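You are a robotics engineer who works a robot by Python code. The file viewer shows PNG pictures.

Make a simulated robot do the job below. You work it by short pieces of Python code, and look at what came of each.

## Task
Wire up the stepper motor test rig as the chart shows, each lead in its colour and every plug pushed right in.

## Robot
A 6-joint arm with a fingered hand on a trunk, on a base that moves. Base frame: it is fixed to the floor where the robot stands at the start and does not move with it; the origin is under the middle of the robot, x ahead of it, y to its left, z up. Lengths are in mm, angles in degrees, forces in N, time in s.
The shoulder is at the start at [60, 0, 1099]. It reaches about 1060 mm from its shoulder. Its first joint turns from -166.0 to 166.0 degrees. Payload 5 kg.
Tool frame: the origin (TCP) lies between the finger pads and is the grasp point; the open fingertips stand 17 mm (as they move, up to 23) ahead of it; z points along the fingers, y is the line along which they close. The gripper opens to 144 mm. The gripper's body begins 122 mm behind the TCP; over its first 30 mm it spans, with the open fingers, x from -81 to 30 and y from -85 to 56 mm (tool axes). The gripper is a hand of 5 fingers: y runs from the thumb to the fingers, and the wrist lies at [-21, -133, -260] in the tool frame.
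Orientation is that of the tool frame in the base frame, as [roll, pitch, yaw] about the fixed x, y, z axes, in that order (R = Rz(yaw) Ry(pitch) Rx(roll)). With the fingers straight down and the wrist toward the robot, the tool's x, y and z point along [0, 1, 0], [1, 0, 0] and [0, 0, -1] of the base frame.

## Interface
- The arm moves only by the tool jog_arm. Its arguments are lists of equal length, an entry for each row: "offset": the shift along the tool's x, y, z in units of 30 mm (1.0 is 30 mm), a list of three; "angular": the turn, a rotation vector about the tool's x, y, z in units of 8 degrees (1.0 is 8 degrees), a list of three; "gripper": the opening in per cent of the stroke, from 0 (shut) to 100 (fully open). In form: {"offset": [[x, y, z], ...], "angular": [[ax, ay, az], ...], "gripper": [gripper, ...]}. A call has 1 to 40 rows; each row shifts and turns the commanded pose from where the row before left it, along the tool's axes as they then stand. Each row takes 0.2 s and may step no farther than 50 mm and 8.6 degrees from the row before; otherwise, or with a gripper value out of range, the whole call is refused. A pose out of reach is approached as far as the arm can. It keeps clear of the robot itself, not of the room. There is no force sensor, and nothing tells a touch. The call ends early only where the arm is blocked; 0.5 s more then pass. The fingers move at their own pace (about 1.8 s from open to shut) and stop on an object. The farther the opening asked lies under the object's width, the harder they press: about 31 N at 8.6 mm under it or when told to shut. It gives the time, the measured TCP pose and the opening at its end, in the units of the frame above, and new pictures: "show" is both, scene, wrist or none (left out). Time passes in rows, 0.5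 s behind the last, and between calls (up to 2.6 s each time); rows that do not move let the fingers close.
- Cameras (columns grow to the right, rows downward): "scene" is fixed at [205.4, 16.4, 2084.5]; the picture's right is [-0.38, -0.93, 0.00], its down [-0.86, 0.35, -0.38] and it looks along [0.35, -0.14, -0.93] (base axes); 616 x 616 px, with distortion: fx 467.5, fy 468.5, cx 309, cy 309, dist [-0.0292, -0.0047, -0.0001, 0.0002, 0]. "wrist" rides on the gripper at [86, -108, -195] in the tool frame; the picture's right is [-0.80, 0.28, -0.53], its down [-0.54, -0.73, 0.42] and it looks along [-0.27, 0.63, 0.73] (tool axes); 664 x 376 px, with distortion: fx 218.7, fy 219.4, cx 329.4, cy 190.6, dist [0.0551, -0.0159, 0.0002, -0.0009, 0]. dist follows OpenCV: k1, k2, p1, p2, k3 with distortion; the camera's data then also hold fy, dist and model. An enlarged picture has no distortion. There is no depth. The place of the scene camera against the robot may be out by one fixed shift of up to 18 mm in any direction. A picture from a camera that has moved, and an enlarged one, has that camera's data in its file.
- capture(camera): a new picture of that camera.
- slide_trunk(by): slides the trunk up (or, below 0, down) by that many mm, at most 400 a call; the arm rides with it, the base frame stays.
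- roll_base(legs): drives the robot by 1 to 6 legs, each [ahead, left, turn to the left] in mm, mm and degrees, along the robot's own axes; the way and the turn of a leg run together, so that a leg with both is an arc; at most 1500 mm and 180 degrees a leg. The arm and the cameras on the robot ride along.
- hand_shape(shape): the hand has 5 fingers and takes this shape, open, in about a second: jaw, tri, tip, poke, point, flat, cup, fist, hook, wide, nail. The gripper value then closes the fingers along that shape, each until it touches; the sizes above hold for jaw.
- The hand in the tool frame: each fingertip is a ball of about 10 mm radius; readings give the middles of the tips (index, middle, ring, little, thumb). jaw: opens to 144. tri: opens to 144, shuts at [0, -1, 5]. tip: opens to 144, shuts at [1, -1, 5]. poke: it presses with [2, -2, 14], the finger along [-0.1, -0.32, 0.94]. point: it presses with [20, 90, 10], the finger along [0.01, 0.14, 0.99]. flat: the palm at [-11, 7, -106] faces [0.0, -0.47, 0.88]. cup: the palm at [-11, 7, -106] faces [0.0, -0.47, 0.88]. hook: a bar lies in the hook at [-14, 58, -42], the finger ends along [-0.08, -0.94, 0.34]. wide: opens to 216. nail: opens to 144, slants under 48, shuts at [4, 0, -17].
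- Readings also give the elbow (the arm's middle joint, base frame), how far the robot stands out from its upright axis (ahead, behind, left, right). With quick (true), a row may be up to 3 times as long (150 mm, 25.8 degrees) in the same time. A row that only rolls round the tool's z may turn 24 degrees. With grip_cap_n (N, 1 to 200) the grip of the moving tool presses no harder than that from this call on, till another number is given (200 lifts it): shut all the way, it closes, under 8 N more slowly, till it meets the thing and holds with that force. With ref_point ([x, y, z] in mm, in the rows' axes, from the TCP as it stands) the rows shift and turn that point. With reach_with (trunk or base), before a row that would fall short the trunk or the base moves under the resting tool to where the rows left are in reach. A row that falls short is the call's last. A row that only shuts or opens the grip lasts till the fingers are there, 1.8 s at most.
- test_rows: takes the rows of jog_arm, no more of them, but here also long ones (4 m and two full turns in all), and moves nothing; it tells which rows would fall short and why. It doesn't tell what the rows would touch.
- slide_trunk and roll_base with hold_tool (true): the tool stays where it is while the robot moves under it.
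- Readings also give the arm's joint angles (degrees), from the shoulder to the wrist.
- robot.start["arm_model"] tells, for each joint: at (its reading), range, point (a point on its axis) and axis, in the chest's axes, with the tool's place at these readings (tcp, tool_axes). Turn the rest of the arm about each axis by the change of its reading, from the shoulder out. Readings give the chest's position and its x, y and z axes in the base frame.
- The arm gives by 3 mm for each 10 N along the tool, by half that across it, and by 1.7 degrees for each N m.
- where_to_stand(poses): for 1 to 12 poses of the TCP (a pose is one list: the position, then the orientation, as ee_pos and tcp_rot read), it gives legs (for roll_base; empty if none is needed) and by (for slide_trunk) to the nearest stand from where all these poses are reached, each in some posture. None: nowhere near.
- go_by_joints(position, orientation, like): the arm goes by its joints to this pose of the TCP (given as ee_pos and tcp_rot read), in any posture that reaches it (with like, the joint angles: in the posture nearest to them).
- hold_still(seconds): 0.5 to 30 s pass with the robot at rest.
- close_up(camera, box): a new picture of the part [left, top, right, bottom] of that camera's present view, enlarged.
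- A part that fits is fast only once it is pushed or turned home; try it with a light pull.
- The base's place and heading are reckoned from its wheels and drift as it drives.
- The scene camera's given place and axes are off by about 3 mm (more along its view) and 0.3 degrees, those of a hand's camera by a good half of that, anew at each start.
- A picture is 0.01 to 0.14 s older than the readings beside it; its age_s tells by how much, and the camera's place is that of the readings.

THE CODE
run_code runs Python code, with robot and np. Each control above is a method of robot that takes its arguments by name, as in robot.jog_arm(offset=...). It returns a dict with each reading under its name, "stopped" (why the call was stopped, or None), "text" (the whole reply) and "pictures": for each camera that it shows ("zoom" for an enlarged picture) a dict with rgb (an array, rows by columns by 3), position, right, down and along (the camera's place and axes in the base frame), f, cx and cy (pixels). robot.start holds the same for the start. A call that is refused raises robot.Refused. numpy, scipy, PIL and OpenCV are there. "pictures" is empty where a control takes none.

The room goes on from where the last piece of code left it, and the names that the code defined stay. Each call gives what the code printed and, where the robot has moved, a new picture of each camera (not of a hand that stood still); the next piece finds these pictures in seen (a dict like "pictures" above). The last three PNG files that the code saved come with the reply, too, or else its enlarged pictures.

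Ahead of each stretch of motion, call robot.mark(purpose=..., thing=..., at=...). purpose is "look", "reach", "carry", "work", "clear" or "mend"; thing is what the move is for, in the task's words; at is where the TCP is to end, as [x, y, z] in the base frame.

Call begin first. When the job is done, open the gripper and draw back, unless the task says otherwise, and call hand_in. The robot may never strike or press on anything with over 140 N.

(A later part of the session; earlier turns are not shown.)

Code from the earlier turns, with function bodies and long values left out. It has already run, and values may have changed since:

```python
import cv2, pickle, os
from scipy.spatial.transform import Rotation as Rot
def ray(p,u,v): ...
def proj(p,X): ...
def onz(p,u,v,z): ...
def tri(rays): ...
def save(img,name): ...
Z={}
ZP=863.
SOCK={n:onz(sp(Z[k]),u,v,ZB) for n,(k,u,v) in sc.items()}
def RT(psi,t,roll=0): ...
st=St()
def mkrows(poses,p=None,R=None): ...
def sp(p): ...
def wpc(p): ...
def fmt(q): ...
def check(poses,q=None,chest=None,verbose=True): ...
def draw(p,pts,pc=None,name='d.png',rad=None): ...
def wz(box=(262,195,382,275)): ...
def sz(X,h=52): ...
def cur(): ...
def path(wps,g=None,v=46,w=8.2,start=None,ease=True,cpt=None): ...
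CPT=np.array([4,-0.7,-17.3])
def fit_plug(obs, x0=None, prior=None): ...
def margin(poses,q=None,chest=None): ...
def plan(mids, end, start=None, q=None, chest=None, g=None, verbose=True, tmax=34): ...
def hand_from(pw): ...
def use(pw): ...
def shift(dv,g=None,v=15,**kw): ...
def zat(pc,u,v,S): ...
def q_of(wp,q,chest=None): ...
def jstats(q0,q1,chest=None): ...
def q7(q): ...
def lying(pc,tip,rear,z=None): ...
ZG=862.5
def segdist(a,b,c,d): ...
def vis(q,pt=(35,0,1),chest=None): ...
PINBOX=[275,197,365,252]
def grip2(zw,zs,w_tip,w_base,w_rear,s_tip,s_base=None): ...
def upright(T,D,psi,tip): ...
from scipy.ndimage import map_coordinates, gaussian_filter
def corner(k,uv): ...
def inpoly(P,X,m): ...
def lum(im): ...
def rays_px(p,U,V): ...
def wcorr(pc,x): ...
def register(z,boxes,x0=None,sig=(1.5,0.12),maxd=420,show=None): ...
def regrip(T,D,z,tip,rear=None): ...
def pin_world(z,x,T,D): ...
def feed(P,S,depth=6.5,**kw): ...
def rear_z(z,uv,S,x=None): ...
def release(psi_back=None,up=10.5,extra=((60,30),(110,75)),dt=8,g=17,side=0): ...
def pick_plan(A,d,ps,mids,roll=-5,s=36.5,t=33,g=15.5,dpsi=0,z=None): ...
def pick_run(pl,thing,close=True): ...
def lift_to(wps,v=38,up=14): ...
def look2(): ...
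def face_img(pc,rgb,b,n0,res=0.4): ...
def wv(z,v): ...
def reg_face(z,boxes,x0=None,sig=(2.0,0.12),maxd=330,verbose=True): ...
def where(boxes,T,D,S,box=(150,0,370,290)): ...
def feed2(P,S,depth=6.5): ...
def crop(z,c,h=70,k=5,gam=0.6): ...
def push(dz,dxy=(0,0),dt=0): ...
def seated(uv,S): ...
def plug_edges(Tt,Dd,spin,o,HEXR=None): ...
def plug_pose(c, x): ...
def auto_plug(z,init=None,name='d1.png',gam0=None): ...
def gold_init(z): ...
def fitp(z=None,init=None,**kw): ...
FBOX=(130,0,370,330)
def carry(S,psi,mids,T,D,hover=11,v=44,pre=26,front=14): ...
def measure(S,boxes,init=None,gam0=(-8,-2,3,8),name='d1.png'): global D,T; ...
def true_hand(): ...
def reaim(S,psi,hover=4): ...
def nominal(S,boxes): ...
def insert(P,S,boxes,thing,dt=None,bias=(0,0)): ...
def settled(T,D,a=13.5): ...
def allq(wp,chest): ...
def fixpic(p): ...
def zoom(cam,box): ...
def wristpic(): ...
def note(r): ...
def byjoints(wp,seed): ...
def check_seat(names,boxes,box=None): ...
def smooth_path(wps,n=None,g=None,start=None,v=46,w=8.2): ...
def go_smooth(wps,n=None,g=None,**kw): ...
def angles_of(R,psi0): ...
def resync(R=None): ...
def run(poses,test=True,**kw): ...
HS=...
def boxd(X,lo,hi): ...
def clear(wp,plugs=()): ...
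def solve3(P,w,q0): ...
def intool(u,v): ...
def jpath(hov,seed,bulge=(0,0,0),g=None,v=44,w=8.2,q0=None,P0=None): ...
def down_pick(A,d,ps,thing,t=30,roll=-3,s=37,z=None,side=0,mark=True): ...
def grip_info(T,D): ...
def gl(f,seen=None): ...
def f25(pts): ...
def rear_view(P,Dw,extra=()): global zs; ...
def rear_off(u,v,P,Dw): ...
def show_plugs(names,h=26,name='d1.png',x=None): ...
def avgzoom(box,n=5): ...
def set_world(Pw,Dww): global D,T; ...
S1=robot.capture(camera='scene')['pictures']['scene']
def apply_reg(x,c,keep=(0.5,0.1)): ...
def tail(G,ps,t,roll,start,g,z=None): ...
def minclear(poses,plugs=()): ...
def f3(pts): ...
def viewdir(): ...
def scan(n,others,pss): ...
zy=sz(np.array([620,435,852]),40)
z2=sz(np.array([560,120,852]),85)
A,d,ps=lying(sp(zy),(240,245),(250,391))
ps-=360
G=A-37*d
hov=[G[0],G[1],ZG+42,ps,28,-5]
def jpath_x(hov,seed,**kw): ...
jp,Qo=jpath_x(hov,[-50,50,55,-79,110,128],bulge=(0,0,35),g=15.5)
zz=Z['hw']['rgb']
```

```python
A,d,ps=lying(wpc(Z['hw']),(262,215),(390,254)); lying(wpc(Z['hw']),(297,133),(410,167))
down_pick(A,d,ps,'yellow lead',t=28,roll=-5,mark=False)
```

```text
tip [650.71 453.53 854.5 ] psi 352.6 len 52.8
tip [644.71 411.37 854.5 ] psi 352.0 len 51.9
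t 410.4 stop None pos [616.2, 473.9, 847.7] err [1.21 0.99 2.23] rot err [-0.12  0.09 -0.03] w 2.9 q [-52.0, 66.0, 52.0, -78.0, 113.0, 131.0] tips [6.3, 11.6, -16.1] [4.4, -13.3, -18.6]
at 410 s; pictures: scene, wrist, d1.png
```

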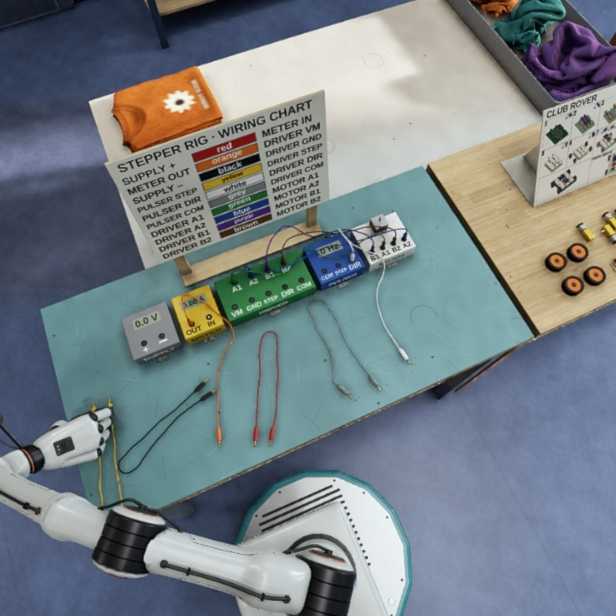

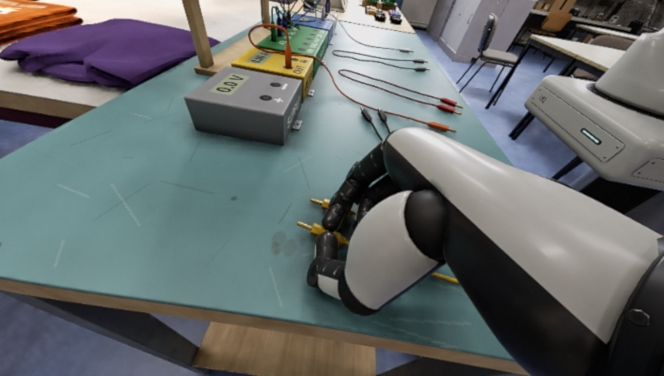

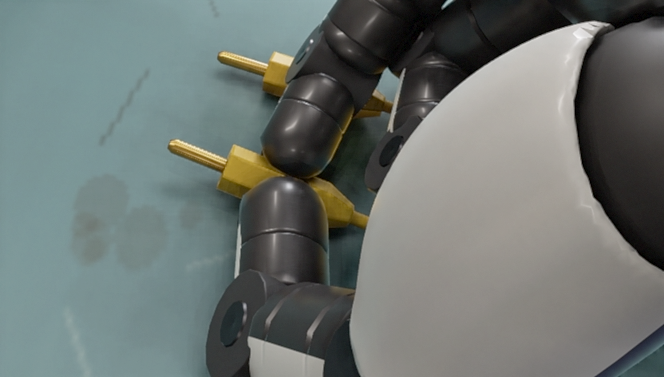

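```python
S=SOCK['PSTEP']; robot.mark(purpose='carry',thing='yellow lead',at=[float(v) for v in S+[0,0,45]])
c=cur(); lift_to([[c[0]-2,c[1]-3,c[2]+50,c[3]+4,23,-5]],v=24)
Z['pin']=zoom('wrist',PINBOX); T,D=fitp(init=(165,181,22),gam0=(-3,2,6),name='d1.png'); grip_info(T,D)
for P_ in ((590,420,1200),(570,400,1450),(480,150,1480),(380,-150,1470)):
    print(P_)
    for ps,t_ in ((180,-45),(195,-45),(210,-45),(195,-60),(180,-25),(195,-25)):
        q=q_of(list(P_)+[ps,t_,0],np.array([-20,5,70,-100,-80,90.])); print('   ',ps,t_,None if q is None else q.round())
```

```text
rows 4 ok True maxerr 0.0 min [-52.  59.  53. -78. 113. 122.] max [-51.  65.  55. -77. 114. 131.] end [-51.  59.  55. -77. 114. 122.] sing 58 maxstep 4
t 411.8 stop None pos [609.7, 470.2, 896.9] err [-1.97 -0.05  1.76] rot err [ 0.22  0.3  -0.04] w 0.7 q [-51.0, 59.0, 55.0, -77.0, 114.0, 122.0] tips [11.0, 10.0, -15.3] [4.4, -13.3, -18.6]
plug fit px [174.16 175.09  23.97   3.99   3.08] others [(np.float64(2.33), np.float64(4.0)), (np.float64(2.33), np.float64(4.0)), (np.float64(2.33), np.float64(4.0)), (np.float64(2.33), np.float64(3.0)), (np.float64(2.29), np.float64(2.2))] 
 T [34.5   0.59  0.23] a 14.8 b -0.0 grip at 34.0
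axis at x=2: [ 2.    0.6  -8.35] a 14.8 b -0.0 L 34.0
(590, 420, 1200)
    180 -45 [ -31.   -1.  105. -142.  -28.   91.]
    195 -45 [ -25.    2.  102. -117.  -45.   66.]
    210 -45 [ -20.    7.   96. -106.  -64.   57.]
    195 -60 [-26.  -3. 114. -93. -31.  27.]
    180 -25 [ -27.    9.   88. -135.  -57.  111.]
    195 -25 [ -24.   13.   82. -122.  -70.   98.]
(570, 400, 1450)
    180 -45 [ -30.    1.   67. -146.  -68.  123.]
    195 -45 [ -24.    5.   63. -125.  -79.  106.]
    210 -45 [ -19.   11.   55. -106.  -96.   98.]
    195 -60 [ -25.   -6.   82. -126.  -56.   83.]
    180 -25 [ -26.   21.   34. -124. -105.  148.]
    195 -25 None
(480, 150, 1480)
    180 -45 [   8.  -19.   82. -108.  -97.  103.]
    195 -45 [  14.  -13.   76.  -89. -114.   99.]
    210 -45 [  16.   -4.   68.  -71. -134.  102.]
    195 -60 [  18.  -22.   91.  -86. -101.   76.]
    180 -25 [   7.   -3.   60.  -97. -124.  134.]
    195 -25 [   9.    3.   53.  -78. -142.  136.]
(380, -150, 1470)
    180 -45 [  65.   -4.   69.  -27. -180.  132.]
    195 -45 None
    210 -45 None
    195 -60 None
    180 -25 None
    195 -25 None
at 412 s; pictures: scene, wrist, d1.png
```

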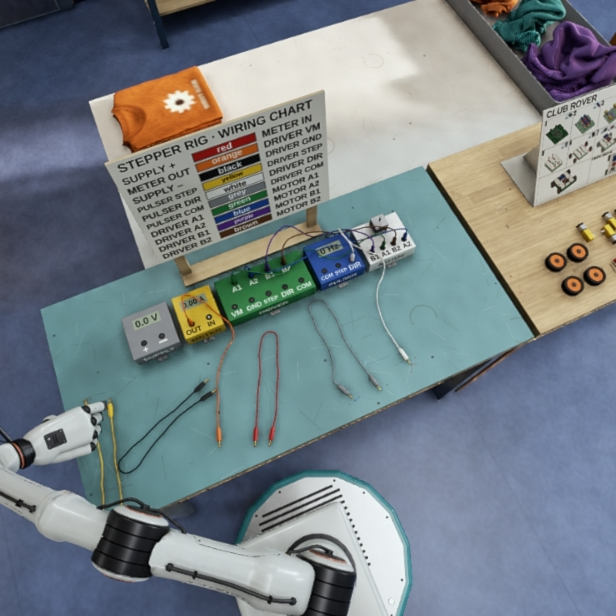

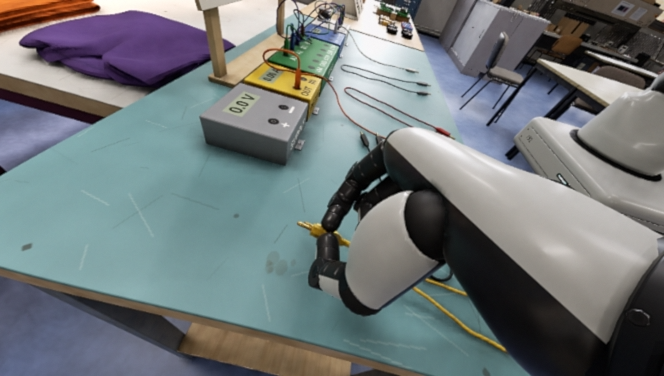

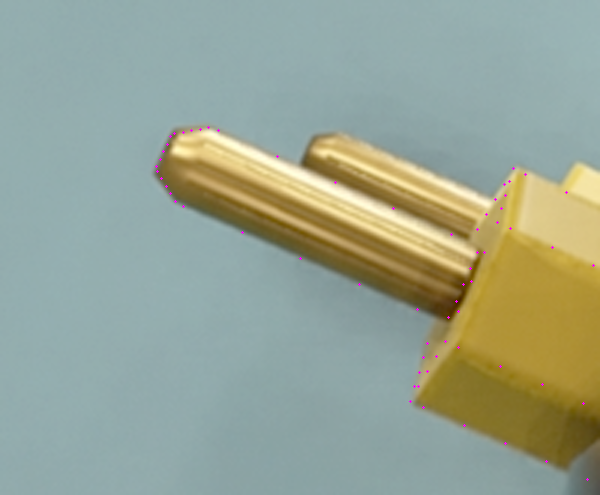

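```python
zz=Z['pin']['rgb']; save((255*(zz/255.)**0.6).astype(np.uint8),'d1.png')
top=[570,405,1400,195,-42,0]
jp,Qo=jpath_x(top,[-24,5,70,-122,-75,100],bulge=(0,10,0)); print(Qo.round()[::2].T); print(np.array([angles_of(R,90) for p,R,g in jp]).round()[::2].T); print(np.array([p+R@CPT for p,R,g in jp]).round()[::2].T); print(minclear(jp))
for P_ in ((480,150,1470),(420,-20,1470),(380,-120,1460)):
    for ps,t_ in ((165,-35),(175,-35),(185,-35),(175,-25)):
        q=q_of(list(P_)+[ps,t_,0],np.array([20,-10,70,-90,-120,120.])); print(P_,ps,t_,None if q is None else q.round())
```

```text
rows 28 min |q5| 3.1 min [ -54.   -6.   59. -125.  -75.  103.] max [-23.  56. 118. -78. 111. 122.]
[[ -52.  -53.  -54.  -53.  -51.  -48.  -43.  -37.  -32.  -28.  -25.  -23.  -23.  -24.]
 [  56.   48.   39.   29.   19.   11.    3.   -2.   -5.   -6.   -5.   -4.   -1.    3.]
 [  59.   72.   85.   96.  105.  112.  117.  118.  115.  110.  103.   94.   84.   74.]
 [ -78.  -80.  -83.  -87.  -90.  -94.  -98. -103. -107. -111. -114. -118. -121. -124.]
 [ 111.  100.   88.   76.   62.   46.   30.   13.   -3.  -19.  -33.  -47.  -60.  -72.]
 [ 122.  121.  120.  118.  117.  115.  114.  112.  110.  109.  107.  106.  104.  103.]]
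[[  0.  15.  30.  45.  60.  75.  90. 106. 123. 140. 157. 171. 183. 193.]
 [ 23.  23.  21.  20.  19.  18.  16.  11.   3.  -8. -19. -28. -36. -41.]
 [ -6. -11. -14. -16. -18. -21. -25. -29. -32. -32. -29. -22. -13.  -3.]]
[[ 611.  608.  606.  603.  600.  597.  593.  589.  586.  582.  579.  576.  573.  571.]
 [ 455.  454.  452.  451.  449.  446.  443.  438.  433.  428.  422.  417.  412.  406.]
 [ 920.  948.  979. 1012. 1048. 1087. 1129. 1172. 1215. 1255. 1292. 1327. 1361. 1393.]]
{}
(480, 150, 1470) 165 -35 [   1.  -18.   78. -124.  -94.  126.]
(480, 150, 1470) 175 -35 [   6.  -15.   76. -111. -103.  118.]
(480, 150, 1470) 185 -35 [   9.  -11.   72.  -99. -113.  114.]
(480, 150, 1470) 175 -25 [   6.   -7.   65. -104. -117.  133.]
(420, -20, 1470) 165 -35 [  40.  -17.   78.  -88. -124.  115.]
(420, -20, 1470) 175 -35 [  41.  -13.   74.  -76. -136.  116.]
(420, -20, 1470) 185 -35 [  41.   -8.   70.  -62. -151.  121.]
(420, -20, 1470) 175 -25 [  37.   -6.   65.  -69. -150.  135.]
(380, -120, 1460) 165 -35 [  59.  -11.   74.  -68. -145.  116.]
(380, -120, 1460) 175 -35 [  58.   -6.   70.  -50. -164.  127.]
(380, -120, 1460) 185 -35 None
(380, -120, 1460) 175 -25 None
at 412 s; pictures: d1.png
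```

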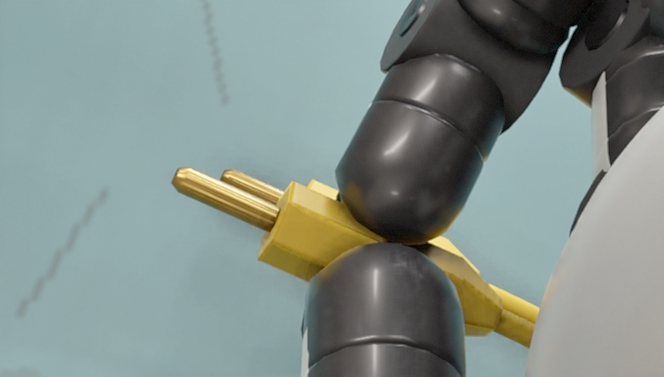

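```python
pb,e2=smooth_path([(555,365,1462,192,-38,0),(480,150,1478,176,-30,0),(385,-40,1470,160,-28,0)],n=19,start=top)
ok,Q=check(pb,Qo[-1]); assert ok
run(jp); st.psi,st.t,st.roll=top[3:]
run(pb); st.psi,st.t,st.roll=e2[3:]
Z['pin']=zoom('wrist',PINBOX); T,D=fitp(gam0=(-3,2,6),name='d1.png'); grip_info(T,D)
```

```text
rows 19 ok True maxerr 0.0 min [ -24.  -16.   57. -125. -136.  104.] max [ 45.   6.  75. -82. -76. 127.] end [  45.  -16.   75.  -82. -136.  127.] sing 68 maxstep 7
t 418.2 stop None pos [581.4, 427.0, 1390.4] err [0.08 0.04 0.58] rot err [ 0.1  -0.08 -0.17] w 0.6 q [-24.0, 4.0, 71.0, -126.0, -74.0, 103.0] tips [6.2, 9.2, -16.6] [4.4, -13.3, -18.6]
Traceback (most recent call last):
  File "code215", line 4, in <module>
    run(pb); st.psi,st.t,st.roll=e2[3:]
    ~~~^^^^
  File "code115", line 14, in run
    r=robot.jog_arm(**mkrows(ch),**kw); note(r)
Refused: row 10 steps farther than a row can; nothing moved
at 419 s; pictures: scene, wrist
```

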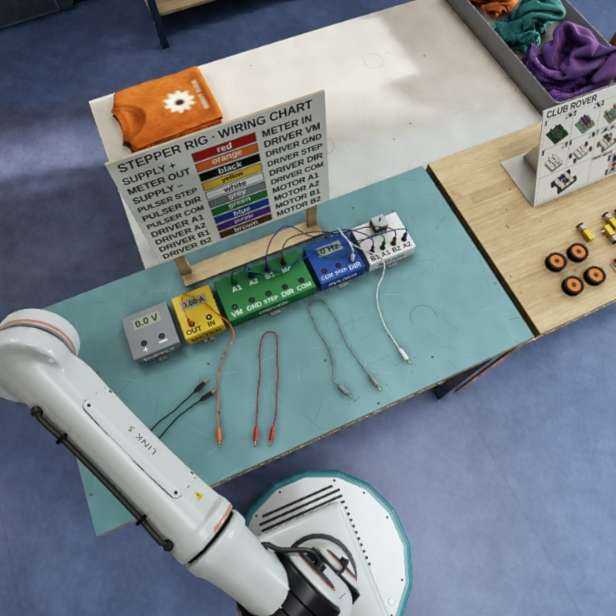

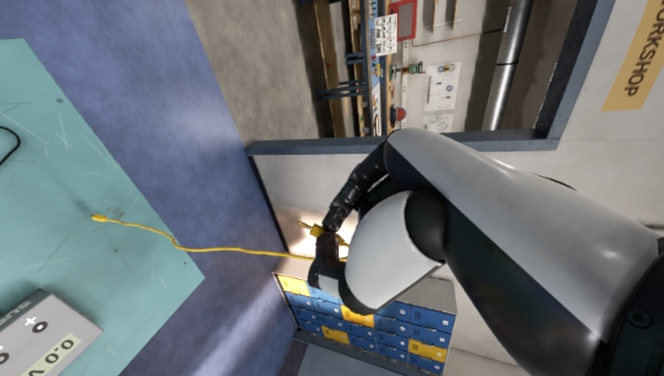

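```python
go_smooth([(555,365,1462,192,-38,0),(480,150,1478,176,-30,0),(385,-40,1470,160,-28,0)],n=21)
mp0=st.mp.copy(); robot.mark(purpose='carry',thing='yellow lead',at=[float(v) for v in st.p+[0,-270,0]])
r=robot.roll_base(legs=[[0,-270,0]]); note(r); print(r['stopped'],r['robot x, y, heading'],st.chest,st.mp-mp0,r['time_s'])
```

```text
rows 21 ok True maxerr 0.0 min [ -24.  -16.   56. -125. -136.  104.] max [ 45.   7.  75. -82. -77. 128.] end [  45.  -16.   75.  -82. -136.  128.] sing 68 maxstep 7
t 426.5 stop None pos [394.4, -26.5, 1456.9] err [-1.11  0.08  0.3 ] rot err [-0.35 -0.19  0.02] w 1.0 q [44.0, -17.0, 75.0, -83.0, -135.0, 127.0] tips [5.2, 10.1, -16.4] [3.7, -14.2, -16.9]
None [3.7, -208.7, 0.9] (np.float64(6.8311537262499815), np.float64(-223.64630459917646), np.float64(1098.2999999999997), np.float64(0.858143260880583)) [   5.78 -272.23   -0.4 ] 428.6
at 429 s; pictures: scene, wrist
```

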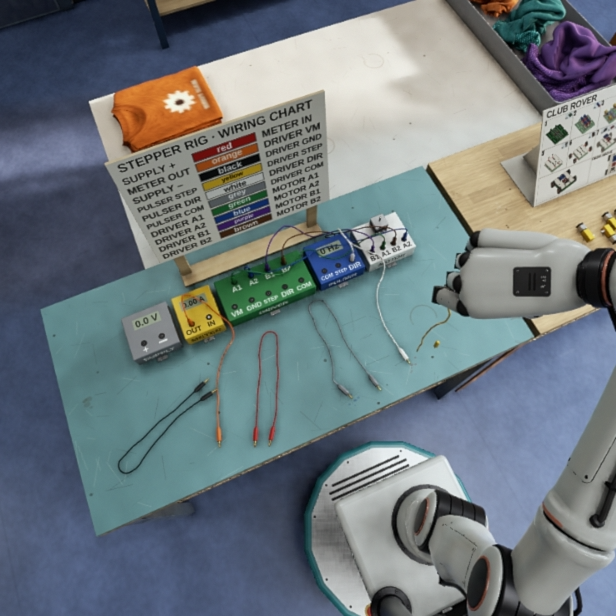

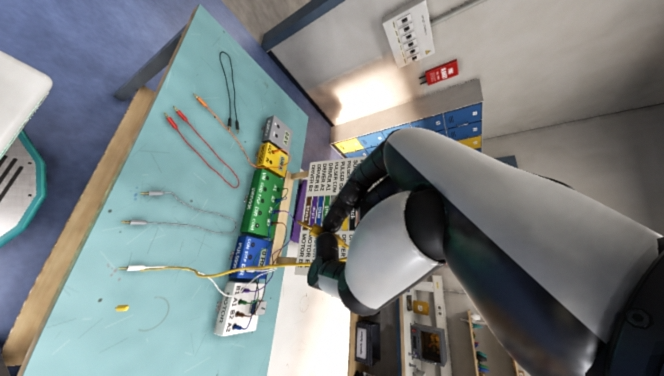

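```python
r=robot.hold_still(seconds=2.5); note(r)
z=sz(np.array([440,-330,900]),60); save(z['rgb'],'d2.png'); Z['a']=wz((90,165,300,345)); save(Z['a']['rgb'],'d1.png')
```

```text
at 436 s; pictures: scene, wrist, d2.png, d1.png
```

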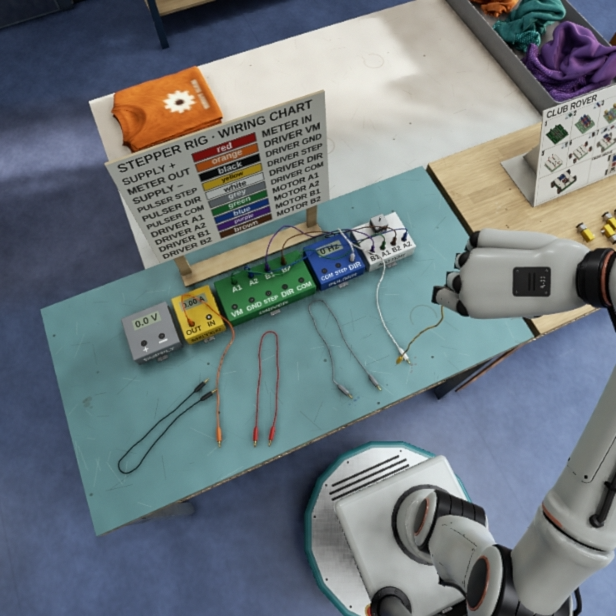

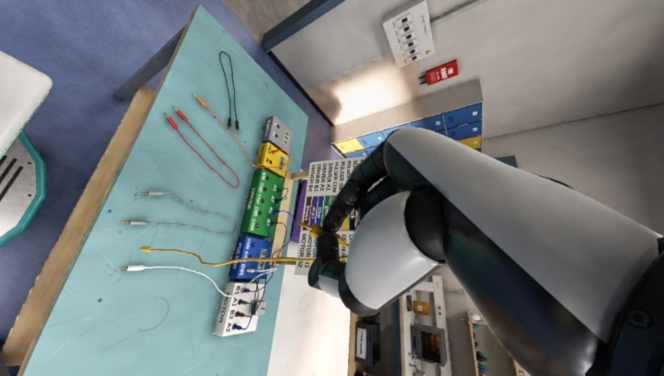

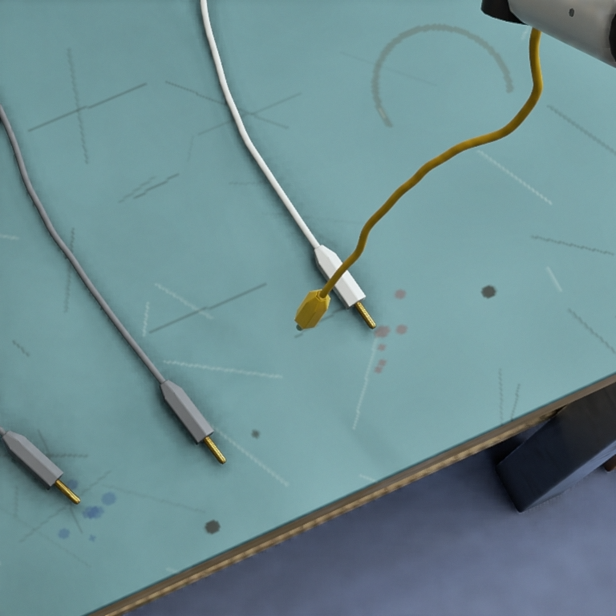

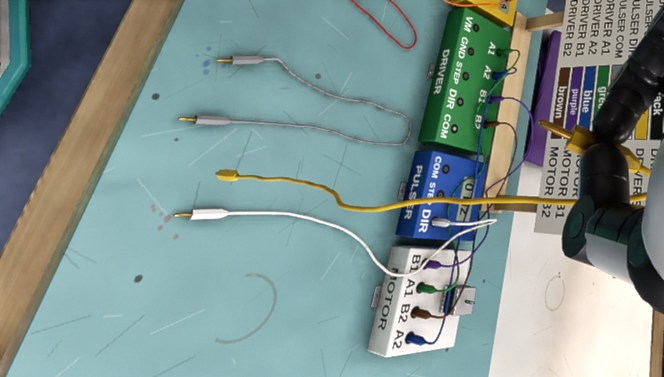

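```python
Z['b']=wz((205,165,320,270)); names=('VM','GND','STEP','DIR','COM','PCOM','PSTEP'); uv=proj(wpc(Z['b']),[SOCK[n] for n in names]); print(uv.round(1))
def socket_px(z,uv,rad=11):
    L=lum(z['rgb']); L=gaussian_filter(L,1.0); best=None
    yy,xx=np.mgrid[-rad:rad+1,-rad:rad+1]; ker=((xx**2+yy**2)<=(rad*0.75)**2)*1.; ker/=ker.sum(); F=cv2.filter2D(L,-1,ker)
    u,v=[int(round(a)) for a in uv]; sub=F[v-16:v+17,u-16:u+17]; j,i=np.unravel_index(sub.argmin(),sub.shape); return np.array([u-16+i,v-16+j],float)
draw(Z['b'],[SOCK[n] for n in names],wpc(Z['b']),'d1.png')
```

```text
[[342.6  47.5]
 [333.5  87.5]
 [324.1 129.3]
 [314.3 172.8]
 [304.1 218.3]
 [288.7 287.1]
 [278.8 331. ]]
at 436 s; pictures: d1.png
```

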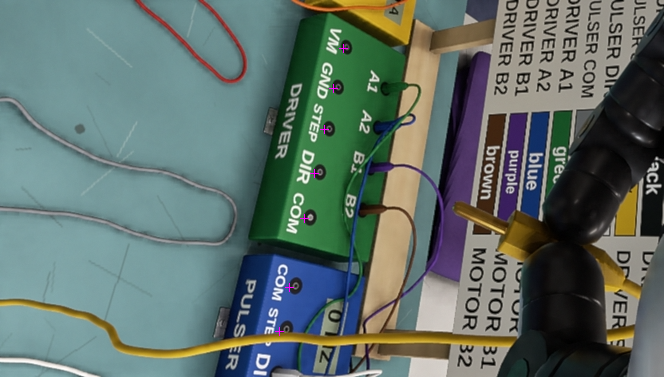

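```python
def reg_pts(pc,obs):
    Xo=np.array([onz(pc,*uv,X[2]) for X,uv in obs]); Xt=np.array([X for X,uv in obs]); c_=Xo.mean(0); a_,b_=(Xo-c_)[:,:2],(Xt-Xt.mean(0))[:,:2]
    th=np.degrees(np.arctan2((a_[:,0]*b_[:,1]-a_[:,1]*b_[:,0]).sum(),(a_*b_).sum())); sh=Xt.mean(0)-c_; Rr=Rot.from_rotvec(np.radians([0,0,th])).as_matrix()
    print('shift',sh,'yaw',th,'res',(Xt-((Xo-c_)@Rr.T+c_+sh))[:,:2].round(1).tolist()); return np.r_[sh,0,0,th],c_
obs=[(SOCK[n],uv) for n,uv in zip(('VM','GND','STEP','DIR','COM','PCOM'),((346.5,46.5),(338,87),(329.5,128.5),(320,172.5),(310.5,217),(295.5,286)))]
x,c_=reg_pts(wpc(Z['b']),obs)
print([onz(wpc(Z['a']),*p_,ZP).round(1) for p_ in ((218,61),(179,119),(173,216))],[onz(sp(z),*p_,ZP).round(1) for p_ in ((80,503),(224,462),(374,327))])
```

```text
shift [-6.8  -3.27  0.  ] yaw -0.6387811623396973 res [[0.3, -0.5], [0.1, 0.0], [-0.3, -0.3], [-0.2, 0.5], [-0.2, -0.3], [0.3, 0.6]]
[array([ 409.1, -186.3,  854.5]), array([ 398.9, -265.8,  854.5]), array([ 434.2, -372. ,  854.5])] [array([ 399.7, -186.9,  854.5]), array([ 390.7, -265.3,  854.5]), array([ 425.9, -370.8,  854.5])]
at 436 s; pictures: none, as the robot has not moved
```

```python
apply_reg(x,c_,keep=(0,0)); resync(); print(st.mp-st.p)
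Z['a']=wz((115,230,185,270)); save(Z['a']['rgb'],'d2.png'); z=sz(np.array([440,-330,900]),60); save(z['rgb'],'d3.png')
Z['pin']=zoom('wrist',PINBOX); T,D=fitp(gam0=(-3,2,6),name='d1.png'); grip_info(T,D); print(cur())
```

```text
[-4.93 -9.96 -0.  ] [ 0.    0.   -0.88] (np.float64(-2.0742133433102223), np.float64(-215.9298265426134), np.float64(1099.1), np.float64(0.21936209854088579))
resynced [ 392.02 -312.42 1457.42] 159.37187411689018 -28.000036173614173 -0.0882947494043134
[ 0.28 -0.14 -0.22]
init [  0.77 176.   174.    26.  ]
plug fit px [175.29 171.52  24.88   7.95  -0.32] others [(np.float64(2.01), np.float64(7.9)), (np.float64(2.01), np.float64(8.0)), (np.float64(2.01), np.float64(8.1)), (np.float64(1.95), np.float64(3.6)), (np.float64(1.94), np.float64(3.2))] 
 T [35.13  0.02 -1.9 ] a 10.9 b -1.1 grip at 33.5
axis at x=2: [ 2.    0.67 -8.25] a 10.9 b -1.1 L 33.5
[ 380.86 -308.99 1470.82  159.37  -28.     -0.09]
at 436 s; pictures: scene, wrist, d2.png, d3.png, d1.png
```

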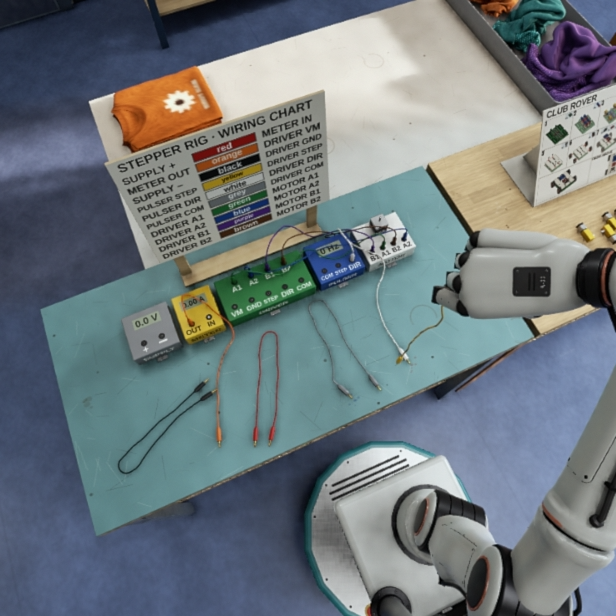

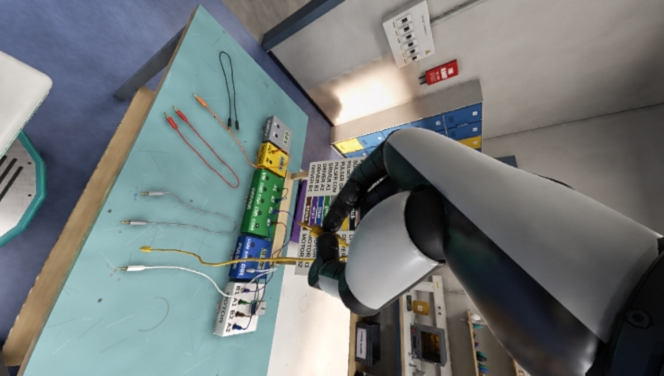

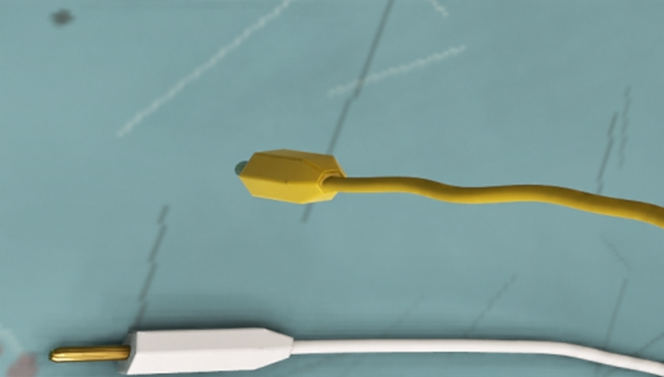

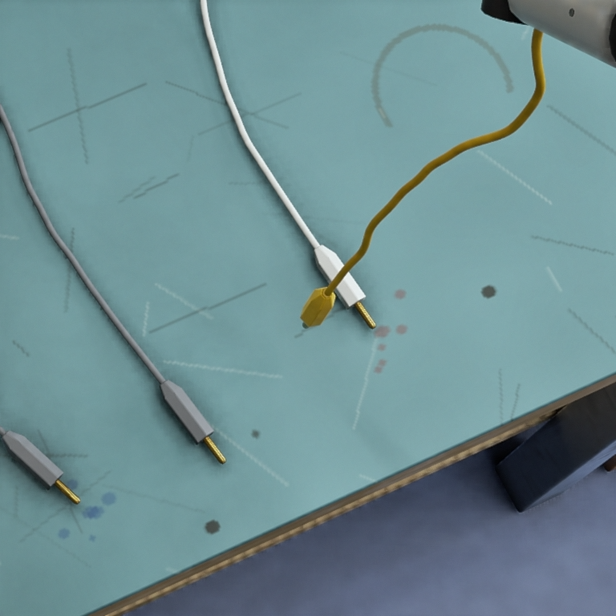

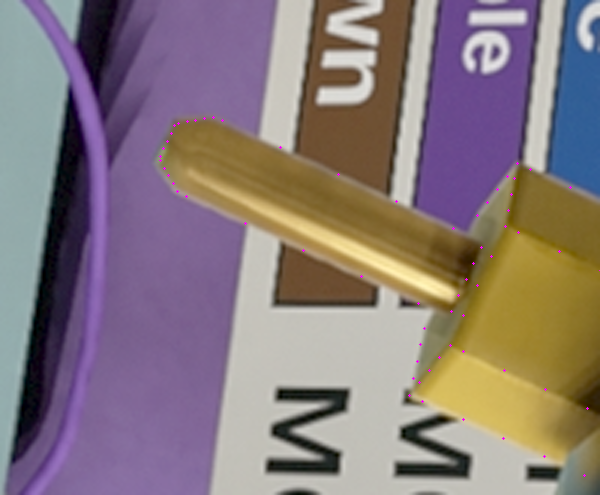

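```python
Xr,er=tri([ray(sp(z),329,291),ray(wpc(Z['a']),328,182)]); c=cur(); print(Xr,er,Xr-c[:3])
td=c.copy(); td[:3]+=np.array([388,-321,902.5])-Xr; td[3]=163; td[4]=-22; print(td,q_of(td,st.q))
Ts,Ds=settled(T,D,11.5)
for ps in (140,145,150,155):
    e=upright(Ts,Ds,ps,S+[0,0,-18]); print(ps,e.round(1),clear(e,('PDIR','MB1','B2')),allq(e,st.chest))
```

```text
[ 430.65 -323.87  963.63] [np.float64(1.126807349675502), np.float64(1.126807349675372)] [  49.79  -14.88 -507.19]
[ 338.21 -306.12 1409.69  163.    -22.     -0.09] [  48.73  -21.57   87.76  -77.5  -143.59  125.95]
140 [ 748.3 -292.8  914.7  140.   -78.5    0. ] {'drv': (8, 3), 'pul': (3, 1), 'table': (2, 21), 'PDIR': (23, 4)} [122,18,-71,-63] [122,159,71,78]
145 [ 747.9 -293.4  914.7  145.   -78.5    0. ] {'drv': (7, 2), 'pul': (3, 1), 'table': (2, 21), 'PDIR': (21, 4)} [122,9,-71,-59] [122,149,71,81]
150 [ 747.5 -294.1  914.7  150.   -78.5    0. ] {'drv': (7, 2), 'pul': (3, 1), 'table': (2, 21), 'PDIR': (18, 4)} [122,0,-72,-56] [122,140,72,84]
155 [ 747.2 -294.9  914.7  155.   -78.5    0. ] {'drv': (7, 2), 'pul': (3, 1), 'table': (2, 21), 'PDIR': (16, 4)} [121,-9,-73,-52] [121,130,73,87]
at 436 s; pictures: none, as the robot has not moved
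```

```python
pa,e1=path([(337,-307,1420,160,-18,0)],v=13); ok,Q=check(pa); assert ok
t_=robot.test_rows(**mkrows(pa))['text']; assert 'every row is in reach' in t_,t_
robot.mark(purpose='carry',thing='yellow lead',at=[float(v) for v in S+[0,0,45]])
run(pa); st.psi,st.t,st.roll=e1[3:]
carry(S,152,[(410,-300,1352,163,-22,0),(505,-292,1260,168,-35,0),(600,-300,1160,170,-52,0),(690,-300,1058,162,-70,0)],Ts,Ds,hover=10,pre=36,front=8,v=38)
P,Dw=measure(S,['pul','mot','drv']); grip_info(T,D); save(Z['pin']['rgb'],'d3.png'); rear_view(P,Dw)
```

```text
rows 7 ok True maxerr 0.0 min [  45.  -19.   76.  -82. -147.  128.] max [  47.  -17.   84.  -76. -136.  135.] end [  47.  -19.   84.  -76. -147.  135.] sing 67 maxstep 2
t 437.5 stop None pos [356.8, -293.6, 1404.9] err [1.51 0.49 0.12] rot err [ 0.43  0.06 -0.05] w 0.5 q [47.0, -19.0, 84.0, -76.0, -147.0, 136.0] tips [5.2, 10.1, -16.4] [2.2, -12.0, -18.8]
margin 10.2 rows 14 (1, 1) q end [ 12.  27. 125.  -8. -65. -54.]
rows 22 ok True maxerr 0.0 min [  12.  -19.   86. -106. -140.  -54.] max [ 45.  33. 127.  -6. -54. 129.] end [ 12.  33. 123.  -6. -69. -54.] sing 77 maxstep 18
t 443.7 stop None pos [773.4, -277.4, 944.4] err [0.74 2.98 1.24] rot err [0.15 0.15 0.12] w 0.2 q [12.0, 32.0, 123.0, -6.0, -68.0, -54.0] tips [4.5, 9.9, -15.0] [3.8, -12.8, -18.4]
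face [ 2.94 -2.82 -0.39  0.09  0.16 -0.01] sd [0.11 0.12 0.12] ['pul ncc 0.99', 'mot ncc 0.95', 'drv ncc 0.99']
init [  0.98 183.   162.    28.  ]
plug fit px [179.94 158.9   28.35   7.79   2.21] others [(np.float64(1.94), np.float64(7.8)), (np.float64(1.94), np.float64(7.8)), (np.float64(1.94), np.float64(7.8)), (np.float64(1.94), np.float64(0.0)), (np.float64(1.94), np.float64(5.2))] 
 T [35.5   1.74 -2.67] a 9.3 b 1.9 grip at 33.5
tip - socket [ 3.02  1.38 11.28] dir [-0.02  0.05 -1.  ] hand-cmd [0.24 2.4  2.89]
axis at x=2: [ 2.    0.63 -8.18] a 9.3 b 1.9 L 33.5
rear predicted px [[310.8 309.8]]
at 444 s; pictures: scene, wrist, d1.png, d3.png, d2.png
```

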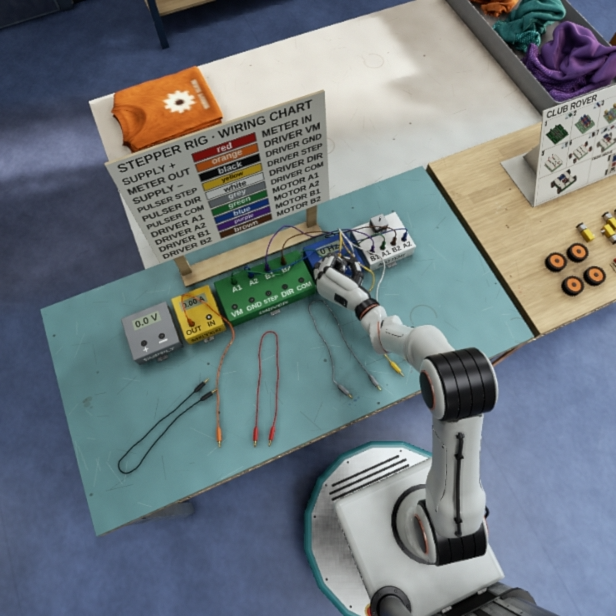

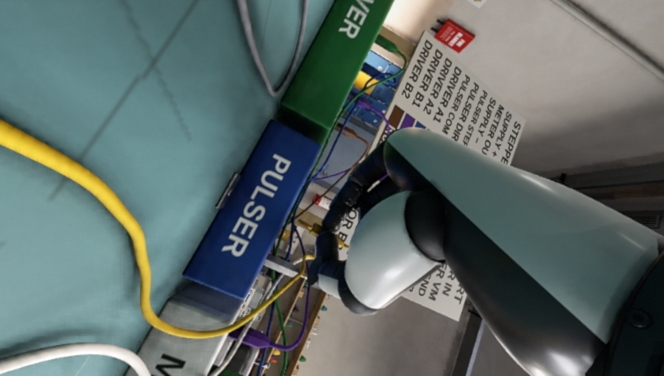

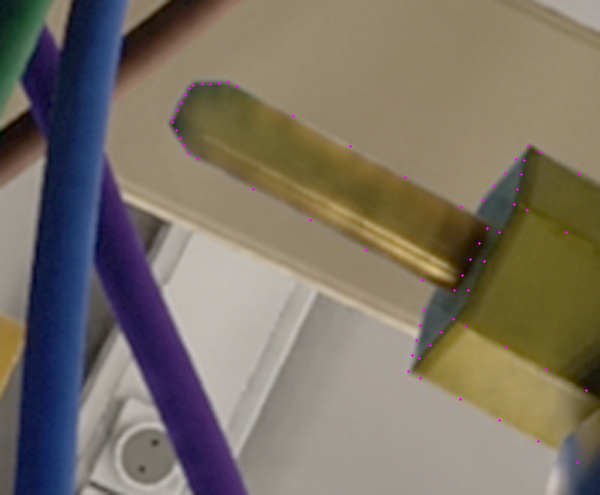

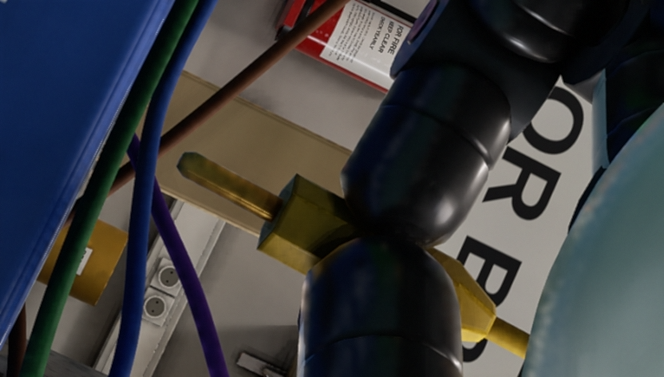

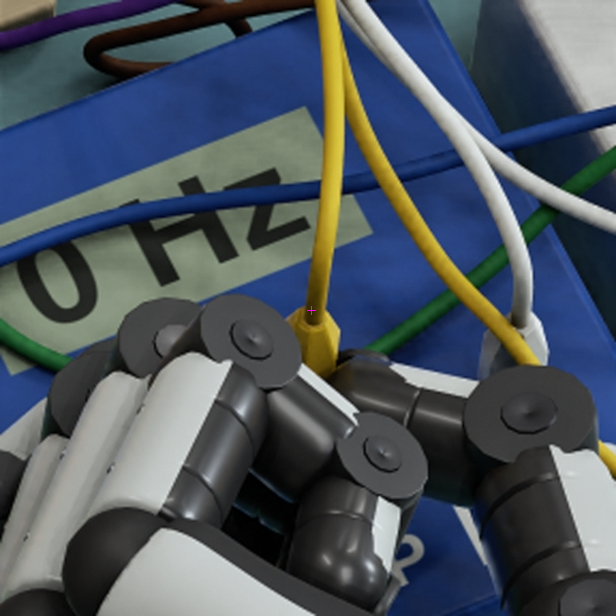

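```python
o=rear_off(316,320,P,Dw); v=viewdir(); print(o@v,o@np.cross([0,0,1],v))
P=set_world(P-2.5*v,Dw); print(P-S)
ok=insert(P,S,['pul','mot','drv'],'yellow lead'); print(ok)
zz=Z['pin']['rgb']; save((255*(zz/255.)**0.6).astype(np.uint8),'d1.png')
```

```text
rear seen - fit [-2.24 -0.03  0.  ]
-2.23579648675629 -0.04087518218651575
[ 0.52  1.39 11.28]
t 445.3 stop None pos [772.3, -279.4, 926.2] err [0.13 2.39 0.83] rot err [0.1  0.06 0.12] w 0.6 q [12.0, 35.0, 122.0, -5.0, -70.0, -54.0] tips [6.1, 10.2, -15.2] [3.8, -12.8, -18.4]
nominal tip [-0.05  0.34 -6.64] hand-cmd [0.12 2.78 1.42]
t 447.3 stop None pos [770.7, -278.7, 914.0] err [-1.46  3.27 11.54] rot err [-0.02 -0.56  0.09] w 0.5 q [12.0, 35.0, 121.0, -8.0, -66.0, -52.0] tips [5.1, 10.7, -14.8] [0.1, -12.3, -17.6]
nominal tip [ -3.01   1.96 -19.15] hand-cmd [ 0.5   2.8  10.64]
rear px if home [520. 318.] 1 mm short [526. 321.] cam z 885
True
at 447 s; pictures: scene, wrist, d1.png
```

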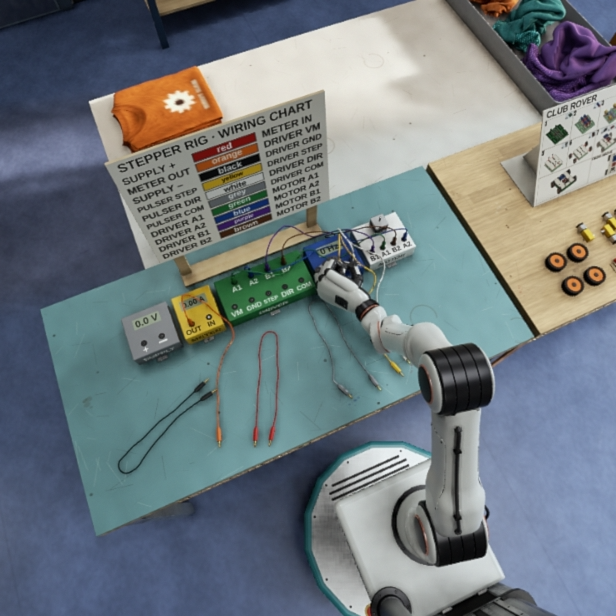

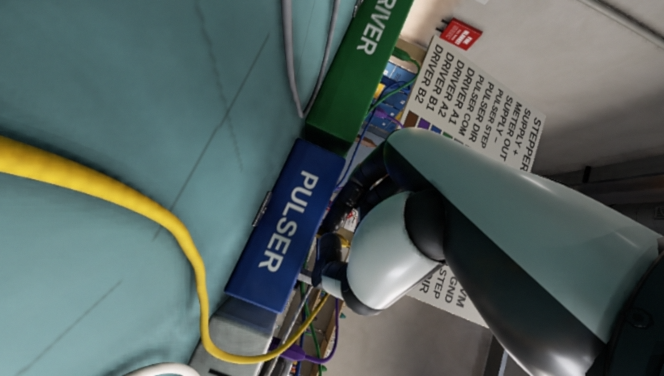

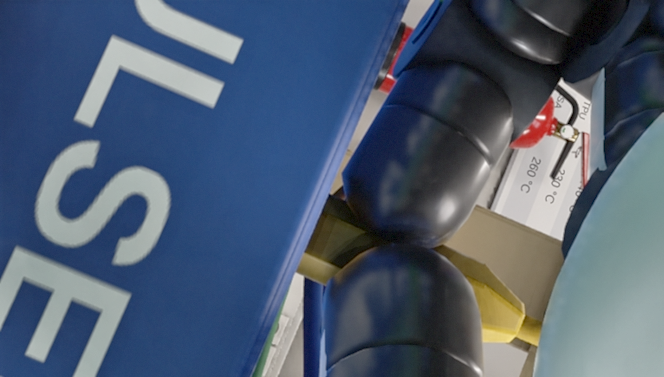

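```python
robot.mark(purpose='clear',thing='yellow lead',at=[float(v) for v in st.p+[-97,52,85]])
release(up=10.5); check_seat(['PSTEP'],['pul','mot','drv'])
xr=reg_face(zoom('wrist',FBOX),['pul','mot','drv']); print(st.xf)
zg=sz(np.array([430,-275,852]),60); save(zg['rgb'],'d2.png')
z2=sz(SOCK['PCOM']+[-30,0,0],70); save(z2['rgb'],'d3.png')
```

```text
t 450.0 stop None pos [673.5, -227.8, 987.3] err [-0.46  3.86  2.3 ] rot err [ 0.17 -0.21  0.07] w 25.1 q [8.0, 9.0, 139.0, -15.0, -48.0, -47.0] tips [3.6, 22.5, -15.6] [3.4, -24.9, -17.8]
face [ 2.94 -1.05  0.56  0.05  0.07 -0.02] sd [0.19 0.48 0.15] ['pul ncc 1.00', 'drv ncc 0.99']
[ 1.85 -3.4   2.    0.06  0.38  0.24]
at 450 s; pictures: scene, wrist, d1.png, d2.png, d3.png
```

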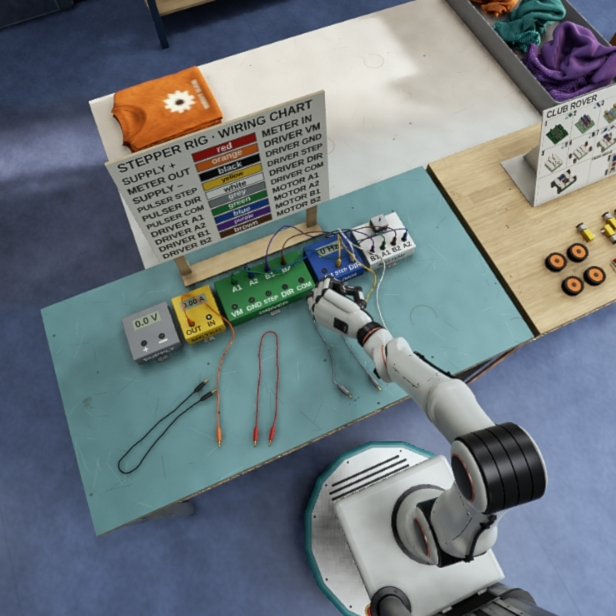

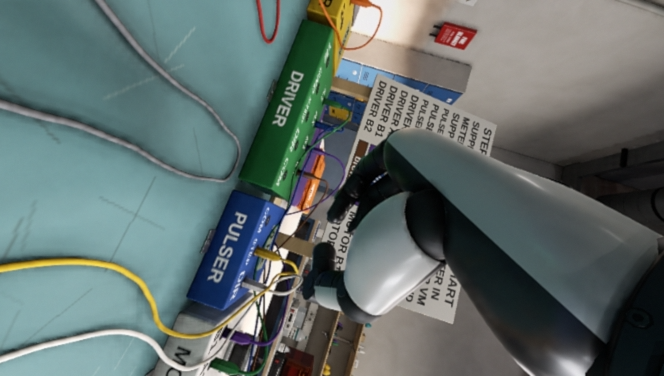

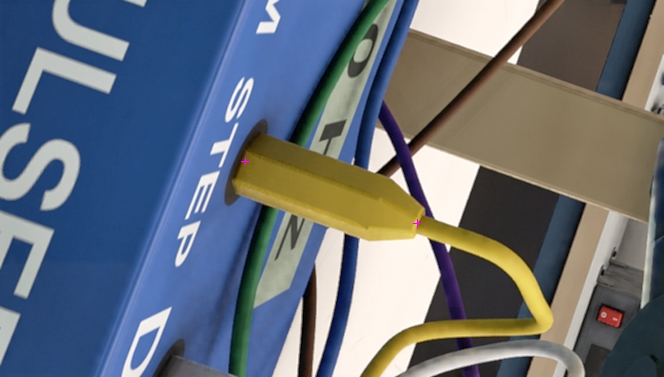

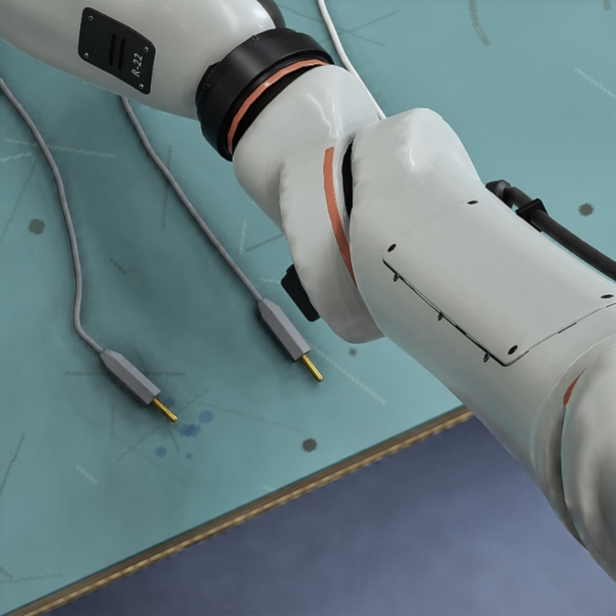

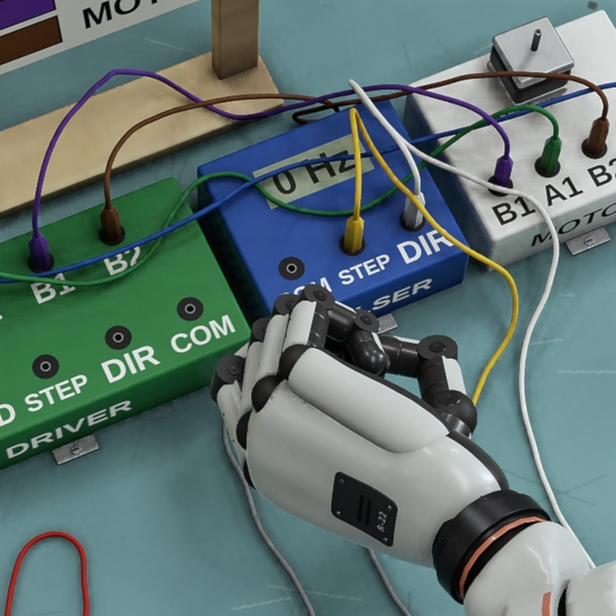

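```python
apply_reg(np.array([2.9,-2.0,0,0,0,0]),np.zeros(3)); st.p=st.p+[2.4,-2.1,0]+np.array([0,2.9,1.2]); print(st.mp-st.p)
print('yellow2',onz(sp(S1),403,377,ZP),onz(sp(S1),388,358,ZP))
A,d,ps=lying(sp(zg),(322,380),(262,301)); LG=lying(sp(zg),(177,420),(103,351)); A=A+[-0.5,0,0]
G=A-37*d; R=RT(ps,28,-2); print('thumb',(np.r_[G[:2],ZG]+(HS[4:7,:3]-CPT)@R.T).round(),'index',(np.r_[G[:2],ZG]+(HS[0:3,:3]-CPT)@R.T).round())
pl=pick_plan(A,d,ps,[(545,-245,985)],roll=-2,t=28,s=37); print(pl is not None)
```

```text
[ -2.53 -12.06  -0.  ] [ 0.    0.   -0.88] (np.float64(2.5285845363660386), np.float64(-217.86344895610074), np.float64(1098.1), np.float64(0.21936209854088579))
[-0.46  0.96  1.1 ]
yellow2 [ 400.63 -336.38  854.5 ] [ 463.85 -322.11  854.5 ]
tip [ 390.61 -265.73  854.5 ] psi 192.5 len 51.2
tip [ 400.24 -187.18  854.5 ] psi 203.7 len 52.1
thumb [[ 432. -279.  862.]
 [ 442. -307.  868.]
 [ 450. -312.  885.]] index [[ 421. -236.  863.]
 [ 417. -212.  869.]
 [ 420. -190.  889.]]
margin 9.0 rows 14 (0.6, 0.6) q end [  16.   35.  101. -125. -105.   94.]
rows 19 ok True maxerr 0.0 min [  10.    5.  101. -127. -105.  -39.] max [ 20.  39. 138. -26. -39.  94.] end [  16.   39.  101. -127. -100.   90.] sing 63 maxstep 22
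True
at 450 s; pictures: none, as the robot has not moved
```

```python
pick_run(pl,'grey lead'); zz=Z['hw']['rgb']; save((255*(zz/255.)**0.7).astype(np.uint8),'d2.png')
```

```text
t 455.6 stop None pos [428.9, -239.6, 844.4] err [ 1.19 -0.72 -0.98] rot err [0.48 0.03 0.33] w 2.4 q [16.0, 39.0, 100.0, -127.0, -100.0, 90.0] tips [5.0, 10.1, -15.1] [4.0, -14.8, -18.3]
at 456 s; pictures: scene, wrist, d2.png
```

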